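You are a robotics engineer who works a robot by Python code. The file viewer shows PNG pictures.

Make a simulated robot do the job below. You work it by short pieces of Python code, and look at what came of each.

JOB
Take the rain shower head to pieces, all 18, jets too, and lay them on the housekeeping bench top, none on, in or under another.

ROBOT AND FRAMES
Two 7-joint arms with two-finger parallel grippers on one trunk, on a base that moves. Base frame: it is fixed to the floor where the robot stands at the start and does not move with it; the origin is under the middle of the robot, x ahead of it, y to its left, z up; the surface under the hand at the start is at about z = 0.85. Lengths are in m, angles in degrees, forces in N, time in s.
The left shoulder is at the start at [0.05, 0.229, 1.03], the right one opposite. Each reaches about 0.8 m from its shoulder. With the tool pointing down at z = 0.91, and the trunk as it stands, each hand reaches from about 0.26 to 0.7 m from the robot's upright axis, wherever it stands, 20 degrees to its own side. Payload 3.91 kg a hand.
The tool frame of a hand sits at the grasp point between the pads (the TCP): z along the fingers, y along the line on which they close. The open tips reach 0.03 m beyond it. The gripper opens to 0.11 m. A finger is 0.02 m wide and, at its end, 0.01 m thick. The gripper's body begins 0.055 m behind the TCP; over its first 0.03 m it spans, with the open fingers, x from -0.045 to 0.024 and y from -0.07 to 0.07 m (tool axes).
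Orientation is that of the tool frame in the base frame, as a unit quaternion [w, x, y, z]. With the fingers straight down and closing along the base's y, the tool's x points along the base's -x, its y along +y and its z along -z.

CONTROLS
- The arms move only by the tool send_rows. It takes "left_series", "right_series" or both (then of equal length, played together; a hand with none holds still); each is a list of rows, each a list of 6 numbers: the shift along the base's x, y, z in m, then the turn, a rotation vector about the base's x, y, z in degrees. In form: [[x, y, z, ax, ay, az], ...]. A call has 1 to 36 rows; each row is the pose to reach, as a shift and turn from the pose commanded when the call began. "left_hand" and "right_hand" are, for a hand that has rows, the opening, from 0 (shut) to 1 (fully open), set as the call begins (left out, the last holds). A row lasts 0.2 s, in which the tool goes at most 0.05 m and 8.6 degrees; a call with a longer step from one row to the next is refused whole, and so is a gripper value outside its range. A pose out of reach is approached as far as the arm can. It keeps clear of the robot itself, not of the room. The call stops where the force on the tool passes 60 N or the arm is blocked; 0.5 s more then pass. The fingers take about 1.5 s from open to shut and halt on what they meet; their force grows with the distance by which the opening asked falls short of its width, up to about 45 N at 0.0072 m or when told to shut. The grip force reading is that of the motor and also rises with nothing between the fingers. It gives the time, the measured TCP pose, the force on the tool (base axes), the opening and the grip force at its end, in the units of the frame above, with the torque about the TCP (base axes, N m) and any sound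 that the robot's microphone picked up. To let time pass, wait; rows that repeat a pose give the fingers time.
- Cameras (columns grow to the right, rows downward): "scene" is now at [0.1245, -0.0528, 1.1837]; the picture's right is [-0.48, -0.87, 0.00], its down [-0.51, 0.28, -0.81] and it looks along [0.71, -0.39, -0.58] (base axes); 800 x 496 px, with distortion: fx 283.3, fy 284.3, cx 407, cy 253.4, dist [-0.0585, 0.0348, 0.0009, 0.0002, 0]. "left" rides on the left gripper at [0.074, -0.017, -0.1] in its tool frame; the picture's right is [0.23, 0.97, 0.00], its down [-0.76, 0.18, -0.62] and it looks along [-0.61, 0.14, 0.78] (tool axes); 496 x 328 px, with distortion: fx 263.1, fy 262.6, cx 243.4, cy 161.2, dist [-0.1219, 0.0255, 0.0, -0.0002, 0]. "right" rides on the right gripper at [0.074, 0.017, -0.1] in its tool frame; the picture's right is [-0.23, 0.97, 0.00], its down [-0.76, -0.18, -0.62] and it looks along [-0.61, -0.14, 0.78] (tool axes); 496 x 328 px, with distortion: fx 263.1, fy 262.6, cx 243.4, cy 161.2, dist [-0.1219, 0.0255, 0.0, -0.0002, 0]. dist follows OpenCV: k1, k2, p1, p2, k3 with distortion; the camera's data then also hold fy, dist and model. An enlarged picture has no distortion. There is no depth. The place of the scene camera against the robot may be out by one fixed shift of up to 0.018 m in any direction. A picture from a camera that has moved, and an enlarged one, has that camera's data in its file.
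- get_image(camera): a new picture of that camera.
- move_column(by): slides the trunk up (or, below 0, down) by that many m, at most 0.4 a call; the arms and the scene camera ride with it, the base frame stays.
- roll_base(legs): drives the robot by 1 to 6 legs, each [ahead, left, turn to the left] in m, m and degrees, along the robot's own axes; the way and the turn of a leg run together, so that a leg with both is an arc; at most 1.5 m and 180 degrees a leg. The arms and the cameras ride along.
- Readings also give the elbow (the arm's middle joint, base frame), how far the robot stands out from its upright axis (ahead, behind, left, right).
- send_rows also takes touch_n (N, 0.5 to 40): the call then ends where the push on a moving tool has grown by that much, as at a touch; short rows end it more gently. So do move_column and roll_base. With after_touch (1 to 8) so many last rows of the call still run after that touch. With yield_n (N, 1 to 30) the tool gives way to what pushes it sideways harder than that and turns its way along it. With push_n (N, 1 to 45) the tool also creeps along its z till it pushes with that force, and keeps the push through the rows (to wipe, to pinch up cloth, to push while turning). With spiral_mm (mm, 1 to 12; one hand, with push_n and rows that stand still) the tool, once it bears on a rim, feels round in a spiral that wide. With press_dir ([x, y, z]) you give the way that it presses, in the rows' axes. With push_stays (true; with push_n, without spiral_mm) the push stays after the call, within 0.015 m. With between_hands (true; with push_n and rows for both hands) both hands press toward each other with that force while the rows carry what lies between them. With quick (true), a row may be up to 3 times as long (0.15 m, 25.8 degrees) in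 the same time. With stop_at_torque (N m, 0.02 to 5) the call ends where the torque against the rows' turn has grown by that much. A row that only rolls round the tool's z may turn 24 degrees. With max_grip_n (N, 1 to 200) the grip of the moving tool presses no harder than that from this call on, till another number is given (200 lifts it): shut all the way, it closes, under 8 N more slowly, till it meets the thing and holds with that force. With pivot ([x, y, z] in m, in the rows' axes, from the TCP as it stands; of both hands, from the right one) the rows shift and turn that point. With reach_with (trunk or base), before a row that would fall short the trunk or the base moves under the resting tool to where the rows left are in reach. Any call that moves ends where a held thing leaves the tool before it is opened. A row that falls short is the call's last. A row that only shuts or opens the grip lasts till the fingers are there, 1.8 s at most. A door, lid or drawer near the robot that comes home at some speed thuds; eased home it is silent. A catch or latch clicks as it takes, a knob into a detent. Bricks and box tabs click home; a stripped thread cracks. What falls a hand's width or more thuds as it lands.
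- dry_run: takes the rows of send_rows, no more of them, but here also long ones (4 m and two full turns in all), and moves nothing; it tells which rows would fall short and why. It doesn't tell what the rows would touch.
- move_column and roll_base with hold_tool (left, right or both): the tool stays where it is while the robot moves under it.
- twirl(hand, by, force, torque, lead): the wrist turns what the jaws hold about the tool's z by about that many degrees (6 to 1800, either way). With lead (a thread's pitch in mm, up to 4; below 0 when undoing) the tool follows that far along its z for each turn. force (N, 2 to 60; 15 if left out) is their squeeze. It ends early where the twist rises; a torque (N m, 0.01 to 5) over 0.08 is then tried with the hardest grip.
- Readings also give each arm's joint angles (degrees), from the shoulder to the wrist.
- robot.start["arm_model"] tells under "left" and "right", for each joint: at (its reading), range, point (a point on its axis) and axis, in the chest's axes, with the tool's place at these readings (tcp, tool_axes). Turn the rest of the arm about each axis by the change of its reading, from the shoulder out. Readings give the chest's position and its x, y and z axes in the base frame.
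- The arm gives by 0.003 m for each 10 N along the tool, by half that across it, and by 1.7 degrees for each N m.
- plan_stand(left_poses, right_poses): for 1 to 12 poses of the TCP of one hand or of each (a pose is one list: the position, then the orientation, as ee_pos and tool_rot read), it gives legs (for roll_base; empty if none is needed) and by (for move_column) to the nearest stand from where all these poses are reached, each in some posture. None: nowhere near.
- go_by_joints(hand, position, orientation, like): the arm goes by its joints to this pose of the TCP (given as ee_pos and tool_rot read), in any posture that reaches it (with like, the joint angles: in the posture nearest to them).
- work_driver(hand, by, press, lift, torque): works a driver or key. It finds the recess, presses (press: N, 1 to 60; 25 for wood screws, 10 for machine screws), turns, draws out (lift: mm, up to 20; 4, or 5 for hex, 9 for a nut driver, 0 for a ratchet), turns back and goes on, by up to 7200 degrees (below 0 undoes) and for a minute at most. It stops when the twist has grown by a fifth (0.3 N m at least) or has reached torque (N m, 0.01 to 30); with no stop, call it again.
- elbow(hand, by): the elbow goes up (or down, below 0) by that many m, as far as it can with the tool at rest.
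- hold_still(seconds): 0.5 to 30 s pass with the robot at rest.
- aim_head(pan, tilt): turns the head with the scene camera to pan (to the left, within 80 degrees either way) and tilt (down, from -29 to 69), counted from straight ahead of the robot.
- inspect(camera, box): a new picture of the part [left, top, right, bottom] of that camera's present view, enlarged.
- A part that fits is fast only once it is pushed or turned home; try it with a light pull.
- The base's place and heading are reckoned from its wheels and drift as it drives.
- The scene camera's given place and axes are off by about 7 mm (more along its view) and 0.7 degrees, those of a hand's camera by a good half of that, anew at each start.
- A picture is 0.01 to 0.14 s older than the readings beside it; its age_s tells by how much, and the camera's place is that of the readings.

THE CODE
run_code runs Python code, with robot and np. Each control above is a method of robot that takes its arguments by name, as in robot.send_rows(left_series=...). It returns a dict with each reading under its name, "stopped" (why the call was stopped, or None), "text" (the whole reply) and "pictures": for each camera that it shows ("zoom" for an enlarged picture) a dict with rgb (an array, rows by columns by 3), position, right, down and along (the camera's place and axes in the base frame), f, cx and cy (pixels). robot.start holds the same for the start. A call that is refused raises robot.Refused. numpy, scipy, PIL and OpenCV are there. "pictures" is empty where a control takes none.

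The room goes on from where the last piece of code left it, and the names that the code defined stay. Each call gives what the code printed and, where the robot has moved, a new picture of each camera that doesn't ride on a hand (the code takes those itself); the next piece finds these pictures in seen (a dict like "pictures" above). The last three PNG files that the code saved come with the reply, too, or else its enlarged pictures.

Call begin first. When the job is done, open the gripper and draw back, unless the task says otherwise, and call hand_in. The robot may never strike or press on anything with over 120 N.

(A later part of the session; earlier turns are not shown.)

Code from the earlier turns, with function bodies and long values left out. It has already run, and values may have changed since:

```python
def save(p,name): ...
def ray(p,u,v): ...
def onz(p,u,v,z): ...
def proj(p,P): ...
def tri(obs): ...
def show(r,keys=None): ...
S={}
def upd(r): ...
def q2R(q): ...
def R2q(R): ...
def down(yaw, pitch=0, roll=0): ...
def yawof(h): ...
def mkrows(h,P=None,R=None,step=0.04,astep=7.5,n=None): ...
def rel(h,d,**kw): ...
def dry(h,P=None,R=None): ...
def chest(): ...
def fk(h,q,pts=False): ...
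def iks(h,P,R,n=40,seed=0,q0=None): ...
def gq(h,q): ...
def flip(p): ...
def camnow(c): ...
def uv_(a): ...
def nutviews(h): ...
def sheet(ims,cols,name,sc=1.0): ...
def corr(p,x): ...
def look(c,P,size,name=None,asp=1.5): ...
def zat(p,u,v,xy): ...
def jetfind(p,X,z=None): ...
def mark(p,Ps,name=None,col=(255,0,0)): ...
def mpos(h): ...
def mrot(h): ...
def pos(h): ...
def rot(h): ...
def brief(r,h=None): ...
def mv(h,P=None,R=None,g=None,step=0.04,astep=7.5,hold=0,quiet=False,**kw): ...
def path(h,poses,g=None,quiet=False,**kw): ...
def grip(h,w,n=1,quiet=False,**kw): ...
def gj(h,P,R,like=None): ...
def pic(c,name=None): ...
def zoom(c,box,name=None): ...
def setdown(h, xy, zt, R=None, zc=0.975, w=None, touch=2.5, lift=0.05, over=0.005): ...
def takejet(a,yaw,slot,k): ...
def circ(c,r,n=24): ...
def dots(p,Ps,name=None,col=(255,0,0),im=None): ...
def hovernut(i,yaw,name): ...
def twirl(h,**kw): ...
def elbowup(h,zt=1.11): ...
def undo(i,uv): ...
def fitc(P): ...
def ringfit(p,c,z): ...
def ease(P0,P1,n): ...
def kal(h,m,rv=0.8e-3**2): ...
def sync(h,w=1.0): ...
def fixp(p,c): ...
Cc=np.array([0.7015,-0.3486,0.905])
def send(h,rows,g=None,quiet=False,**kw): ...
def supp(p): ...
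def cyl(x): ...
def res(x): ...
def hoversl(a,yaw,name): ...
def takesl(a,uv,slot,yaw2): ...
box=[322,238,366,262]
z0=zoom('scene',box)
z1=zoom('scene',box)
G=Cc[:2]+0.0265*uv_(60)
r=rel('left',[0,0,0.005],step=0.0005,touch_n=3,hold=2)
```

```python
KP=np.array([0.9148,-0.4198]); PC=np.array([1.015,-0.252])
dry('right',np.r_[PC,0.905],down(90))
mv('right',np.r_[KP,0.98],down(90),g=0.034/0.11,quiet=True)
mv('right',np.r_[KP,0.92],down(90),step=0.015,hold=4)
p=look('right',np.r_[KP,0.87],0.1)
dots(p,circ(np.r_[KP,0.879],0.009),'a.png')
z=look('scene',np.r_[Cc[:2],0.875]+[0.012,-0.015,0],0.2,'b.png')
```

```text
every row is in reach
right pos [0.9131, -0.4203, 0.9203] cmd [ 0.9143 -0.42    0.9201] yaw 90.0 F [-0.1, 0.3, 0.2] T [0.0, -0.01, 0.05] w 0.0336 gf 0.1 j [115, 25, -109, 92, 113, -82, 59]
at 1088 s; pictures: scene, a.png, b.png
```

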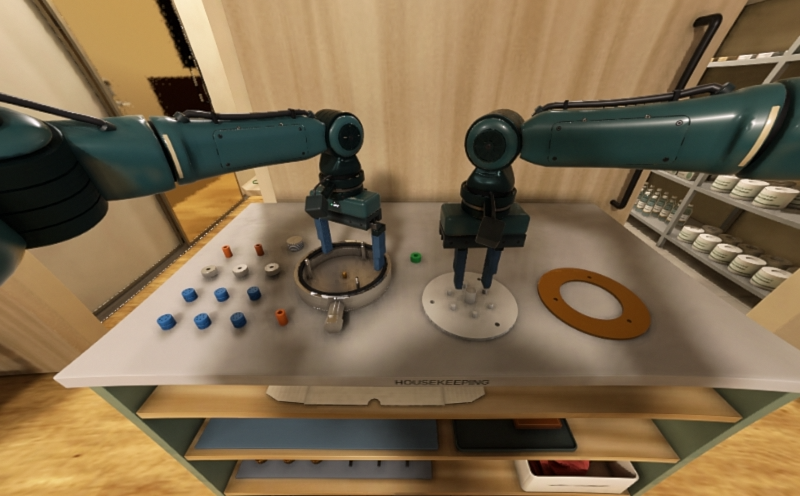

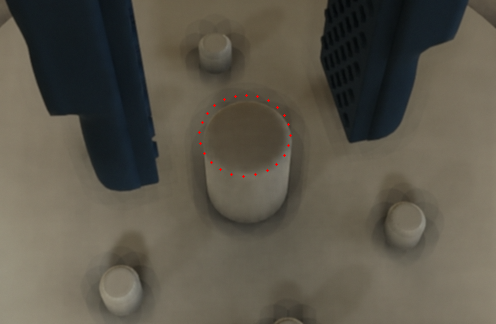

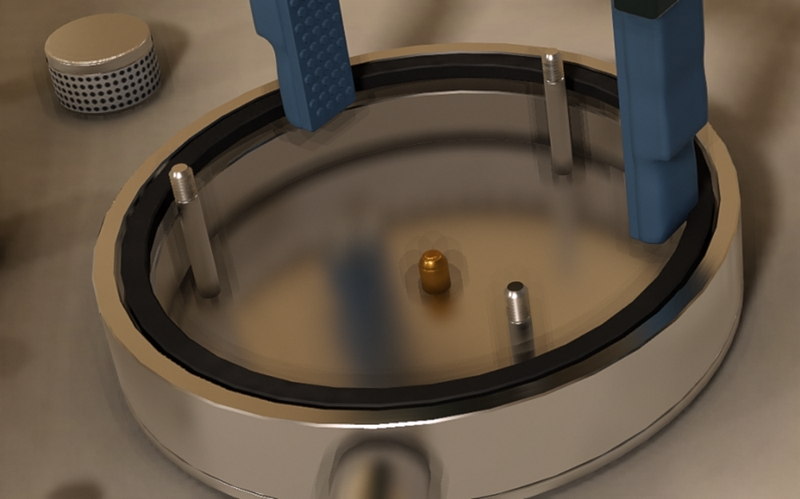

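```python
r=mv('right',np.r_[KP,0.891],down(90),step=0.003,touch_n=3,quiet=True)
if not r['stopped']:
    grip('right',0.0,n=3,max_grip_n=200)
    r=rel('right',[0,0,0.018],step=0.003,touch_n=6,hold=1)
    if not r['stopped']:
        P0=pos('right'); r=path('right',[(P,down(90)) for P in ease(P0,np.r_[PC,0.906],12)])
        r=mv('right',np.r_[pos('right')[:2],0.886],step=0.001,touch_n=4)
z=look('scene',np.r_[PC,0.87]+[0.012,-0.015,0],0.3,'b.png')
```

```text
right pos [0.9134, -0.4214, 0.8896] cmd [ 0.9144 -0.4205  0.8904] yaw 90.0 F [0.2, 0.6, -0.5] T [0.01, -0.17, 0.02] w 0.017 gf 45.0 j [113, 24, -111, 93, 111, -79, 60]
right pos [0.9152, -0.4207, 0.9085] cmd [ 0.9146 -0.4206  0.9085] yaw 90.0 F [-1.0, 0.7, -1.5] T [0.02, -0.02, 0.01] w 0.017 gf 45.1 j [114, 25, -110, 92, 112, -81, 59]
right pos [1.0166, -0.2522, 0.9073] cmd [ 1.0155 -0.2521  0.9064] yaw 90.0 F [-1.2, 0.1, -2.0] T [0.02, 0.01, -0.02] w 0.017 gf 44.8 j [101, 7, -110, 26, 111, -92, 14]
right pos [1.015, -0.2528, 0.8905] cmd [ 1.0155 -0.2521  0.8905] yaw 90.0 F [-0.3, 0.4, 0.3] T [0.0, -0.09, -0.02] w 0.017 gf 44.7 j [100, 8, -109, 28, 110, -90, 16]
    ["stopped in row 20 (right hand): the force on the tool changed by as much as was asked; the commanded pose now lies on the row's line, as far along as the tool got"]
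at 1101 s; pictures: scene, b.png
```

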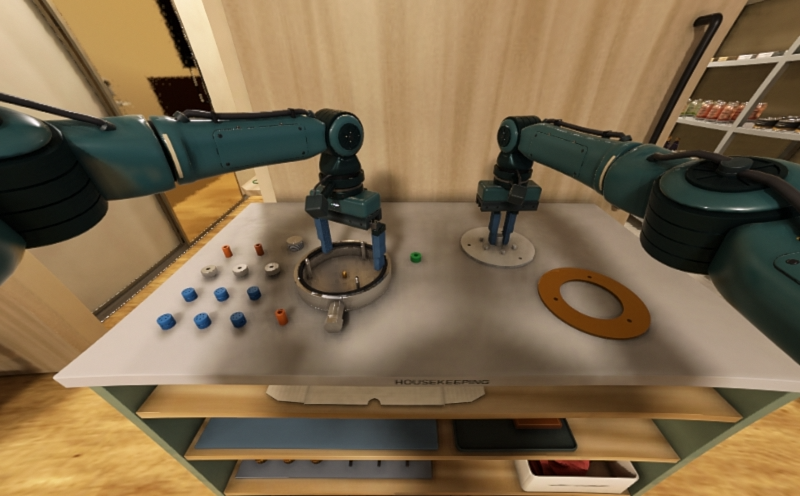

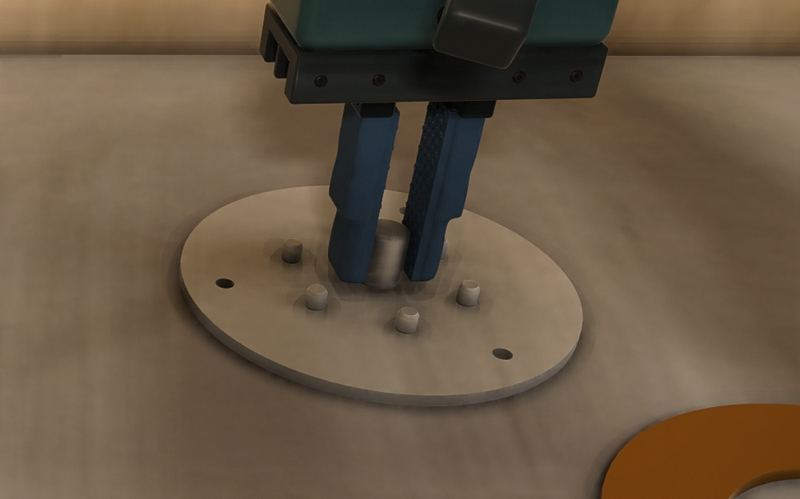

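```python
grip('right',0.032,n=3)
rel('right',[0,-0.002,0.035],step=0.008,quiet=True)
mv('right',[1.06,-0.32,0.97],down(90),step=0.02,quiet=True)
mv('right',[1.19,-0.45,1.03],down(90),g=1.0,quiet=True)
r=rel('left',[0,0,0.012],step=0.001,touch_n=3,hold=1)
if not r['stopped']: r=rel('left',[0,0,0.023],step=0.002,touch_n=3,hold=2)
z=look('scene',np.r_[Cc[:2],0.89]+[0.012,-0.015,0],0.22,'b.png')
K5=look('left',pos('left')-[0,0,0.03],0.17,'a.png')
```

```text
right pos [1.015, -0.2528, 0.8905] cmd [ 1.0153 -0.2523  0.8905] yaw 90.0 F [0.1, 0.6, 0.5] T [-0.03, 0.04, -0.02] w 0.0317 gf 0.0 j [100, 8, -109, 28, 110, -90, 16]
left pos [0.713, -0.3249, 0.9214] cmd [ 0.714  -0.3254  0.9215] yaw 60.0 F [0.3, 0.0, -1.7] T [0.01, 0.01, 0.01] w 0.1072 gf 0.0 j [108, 20, -106, 68, 110, -88, 18]
left pos [0.7137, -0.3252, 0.9454] cmd [ 0.7139 -0.3253  0.9447] yaw 60.0 F [-0.4, 0.2, 0.2] T [0.02, -0.02, 0.0] w 0.1071 gf 0.1 j [110, 20, -104, 66, 110, -91, 17]
at 1112 s; pictures: scene, b.png, a.png
```

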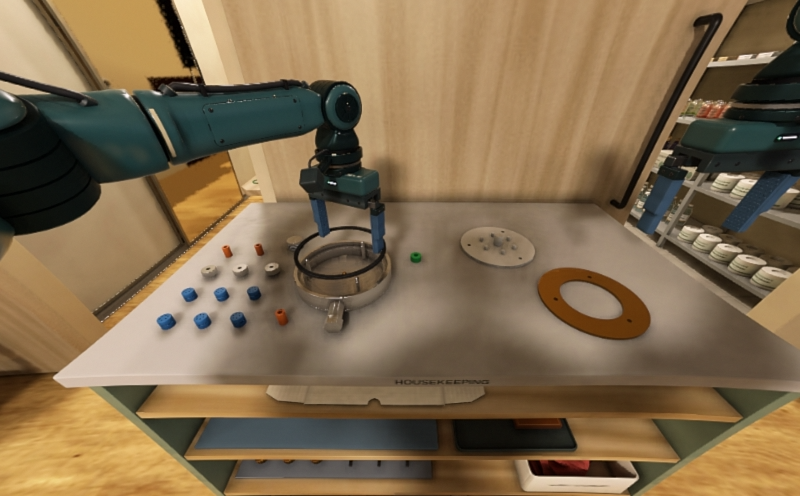

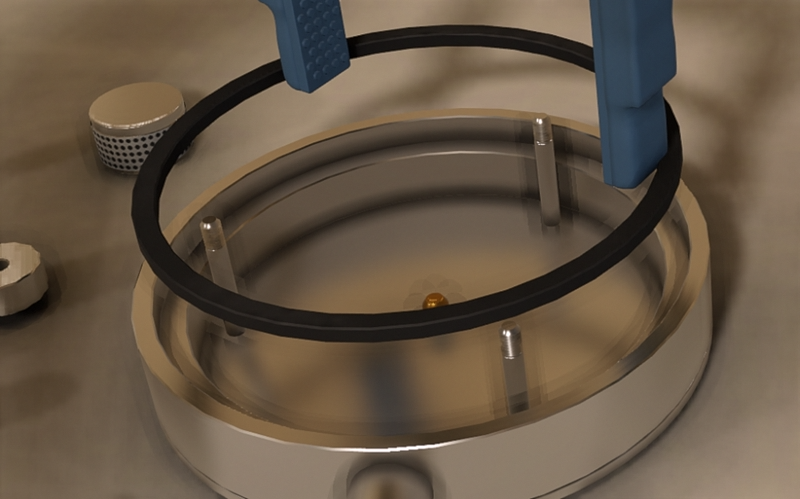

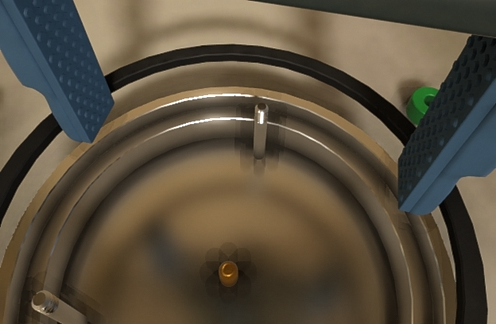

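```python
P0=pos('left'); GT=np.array([0.913,-0.42])+0.0265*uv_(60)
P1=np.r_[P0[:2],0.953]; P2=np.r_[GT,0.953]; P3=np.r_[GT,0.889]
r=path('left',[(P,down(60)) for P in ease(P0,P1,4)+ease(P1,P2,18)+ease(P2,P3,12)])
if not r['stopped']:
    r=mv('left',np.r_[GT,0.878],down(60),step=0.0008,touch_n=2)
z=look('scene',np.r_[0.913,-0.42,0.86]+[0.012,-0.015,0],0.24,'b.png')
```

```text
left pos [0.9267, -0.3965, 0.8892] cmd [ 0.9264 -0.3969  0.8891] yaw 60.0 F [-0.4, -0.6, 0.6] T [0.0, -0.02, 0.01] w 0.1071 gf 0.1 j [105, -10, -105, 56, 112, -85, 36]
left pos [0.9239, -0.3974, 0.8808] cmd [ 0.9263 -0.397   0.8808] yaw 60.0 F [0.6, 0.1, 0.0] T [-0.01, -0.02, 0.0] w 0.1073 gf 0.2 j [104, -9, -105, 57, 112, -84, 36]
    ["stopped in row 13 (left hand): the force on the tool changed by as much as was asked; the commanded pose now lies on the row's line, as far along as the tool got"]
at 1122 s; pictures: scene, b.png
```

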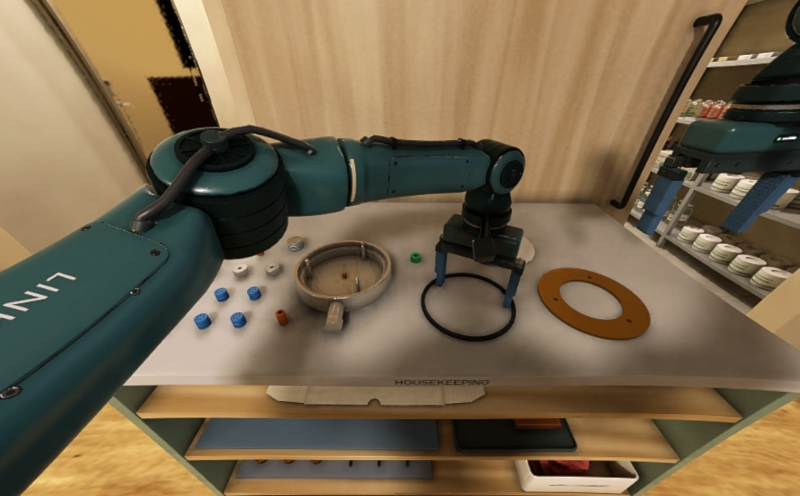

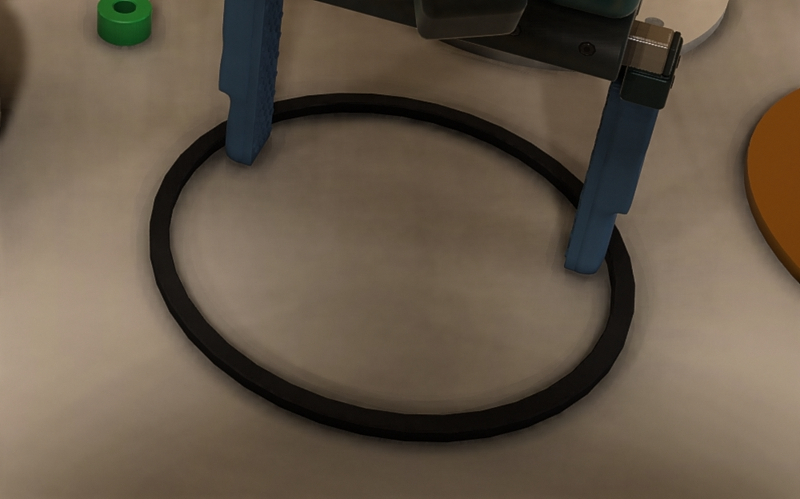

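```python
grip('left',0.09,n=3)
rel('left',[0,0,0.07],step=0.01,quiet=True)
mv('left',np.r_[Cc[:2],0.955],down(87),g=0.02/0.11,hold=8,quiet=True)
B1=look('left',np.r_[Cc[:2],0.87],0.22,'a.png')
r=mv('left',np.r_[Cc[:2],0.905],down(87),step=0.01,hold=2,quiet=True)
r=mv('left',np.r_[Cc[:2],0.8915],down(87),step=0.002,touch_n=2.5,quiet=True)
if not r['stopped']:
    grip('left',0.0,n=4,max_grip_n=15)
    r=rel('left',[0,0,0.004],step=0.0004,touch_n=4)
    look('left',np.r_[Cc[:2],0.865],0.06,'b.png')
```

```text
left pos [0.9256, -0.3992, 0.8813] cmd [ 0.9261 -0.3976  0.8809] yaw 60.0 F [0.5, 0.4, -0.1] T [0.0, 0.04, 0.0] w 0.0897 gf 0.1 j [104, -9, -105, 57, 111, -84, 36]
left pos [0.7, -0.3474, 0.8908] cmd [ 0.7018 -0.3482  0.891 ] yaw 86.9 F [-3.5, -0.1, -0.1] T [-0.02, 0.08, -0.02] w 0.0077 gf 36.1 j [109, 25, -110, 78, 110, -82, 49]
left pos [0.6999, -0.3472, 0.8908] cmd [ 0.7018 -0.3482  0.8908] yaw 87.0 F [-0.7, 0.3, 0.0] T [-0.01, -0.02, -0.01] w 0.0077 gf 35.7 j [109, 25, -110, 78, 110, -83, 49]
    ["stopped in row 7 (left hand): the force on the tool changed by as much as was asked; the commanded pose now lies on the row's line, as far along as the tool got"]
at 1135 s; pictures: scene, a.png, b.png
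```

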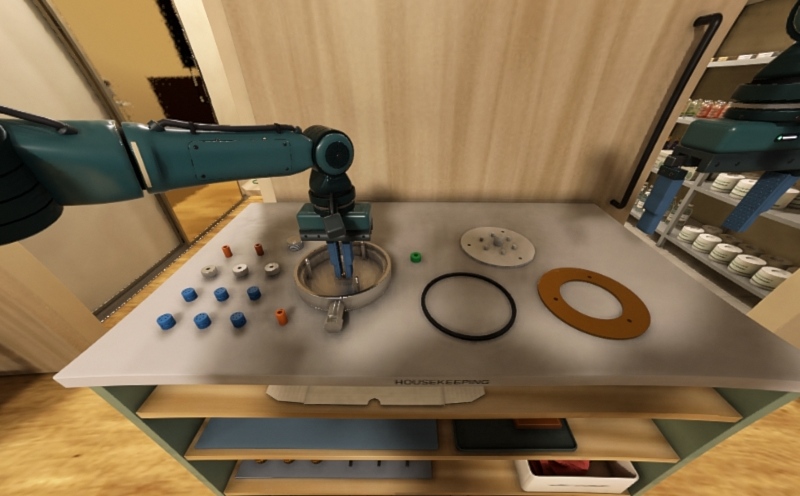

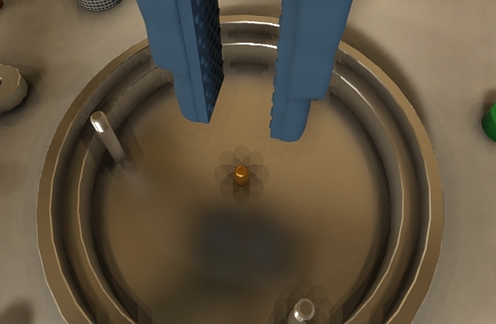

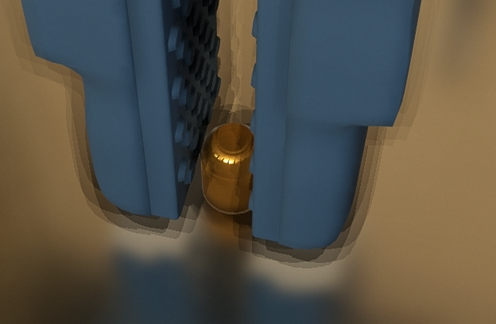

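```python
grip('left',0.025,n=4,max_grip_n=200)
rel('left',[0,0,0.08],step=0.012,quiet=True)
mv('left',[0.55,-0.39,1.03],down(87),g=1.0,hold=6,quiet=True)
look('left',[0.52,-0.35,0.86],0.45,'a.png')
mv('left',[0.47,-0.52,1.08],down(87),hold=2)
mv('right',[1.17,-0.54,1.08],down(87),g=1.0,hold=2)
upd(robot.hold_still(seconds=2))
zoom('scene',[135,215,445,355],'b.png')
zoom('scene',[385,210,675,355],'c.png')
```

```text
left pos [0.7018, -0.3476, 0.8897] cmd [ 0.7016 -0.3479  0.8909] yaw 87.0 F [-0.8, 0.2, -0.4] T [0.03, 0.01, -0.03] w 0.0256 gf 0.0 j [109, 25, -110, 78, 110, -83, 49]
left pos [0.4692, -0.5197, 1.0787] cmd [ 0.4698 -0.5199  1.0796] yaw 86.9 F [0.3, 0.1, -0.9] T [-0.01, 0.01, -0.01] w 0.11 gf 0.1 j [144, 68, -109, 104, 118, -116, 39]
right pos [1.1693, -0.5401, 1.081] cmd [ 1.1698 -0.54    1.0803] yaw 86.8 F [0.2, -0.5, -0.2] T [-0.02, 0.02, 0.0] w 0.1099 gf 0.1 j [140, 65, -106, 101, 117, -115, 40]
at 1145 s; pictures: scene, a.png, b.png, c.png
```

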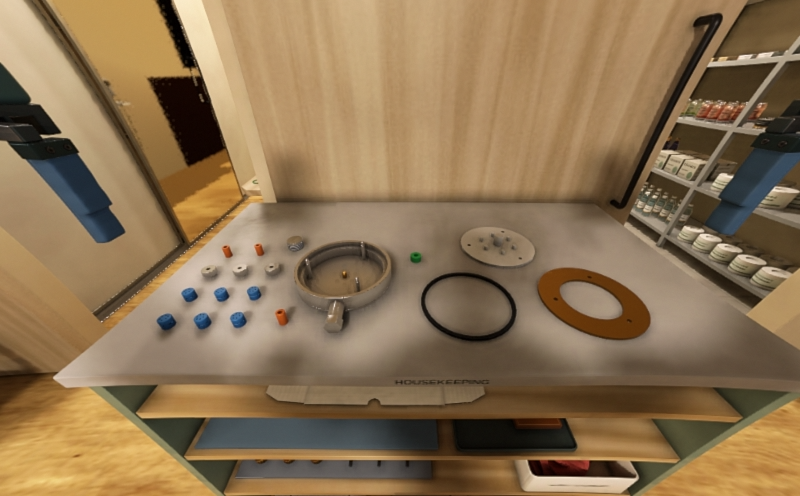

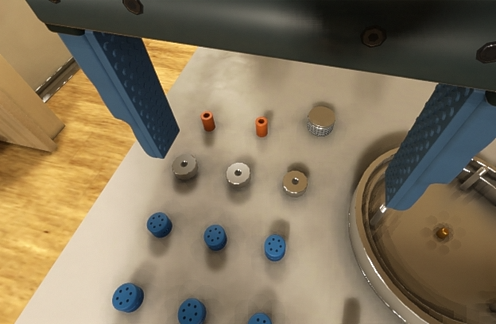

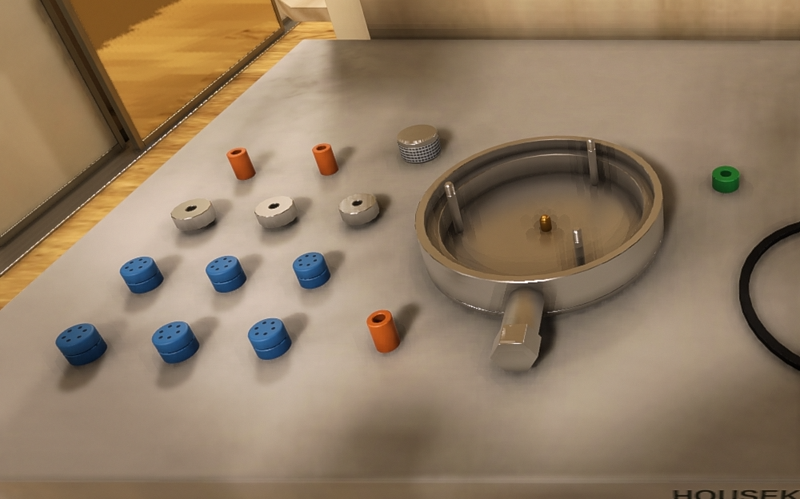

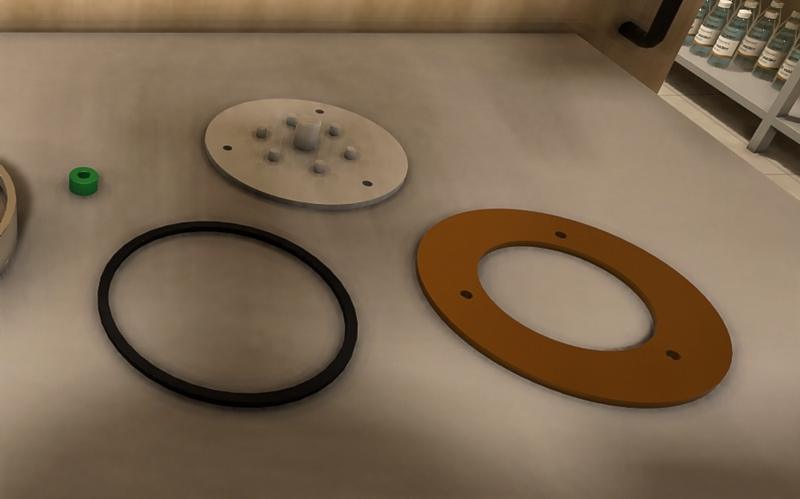

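Request:
hand_in()

```text
Handed in.
```

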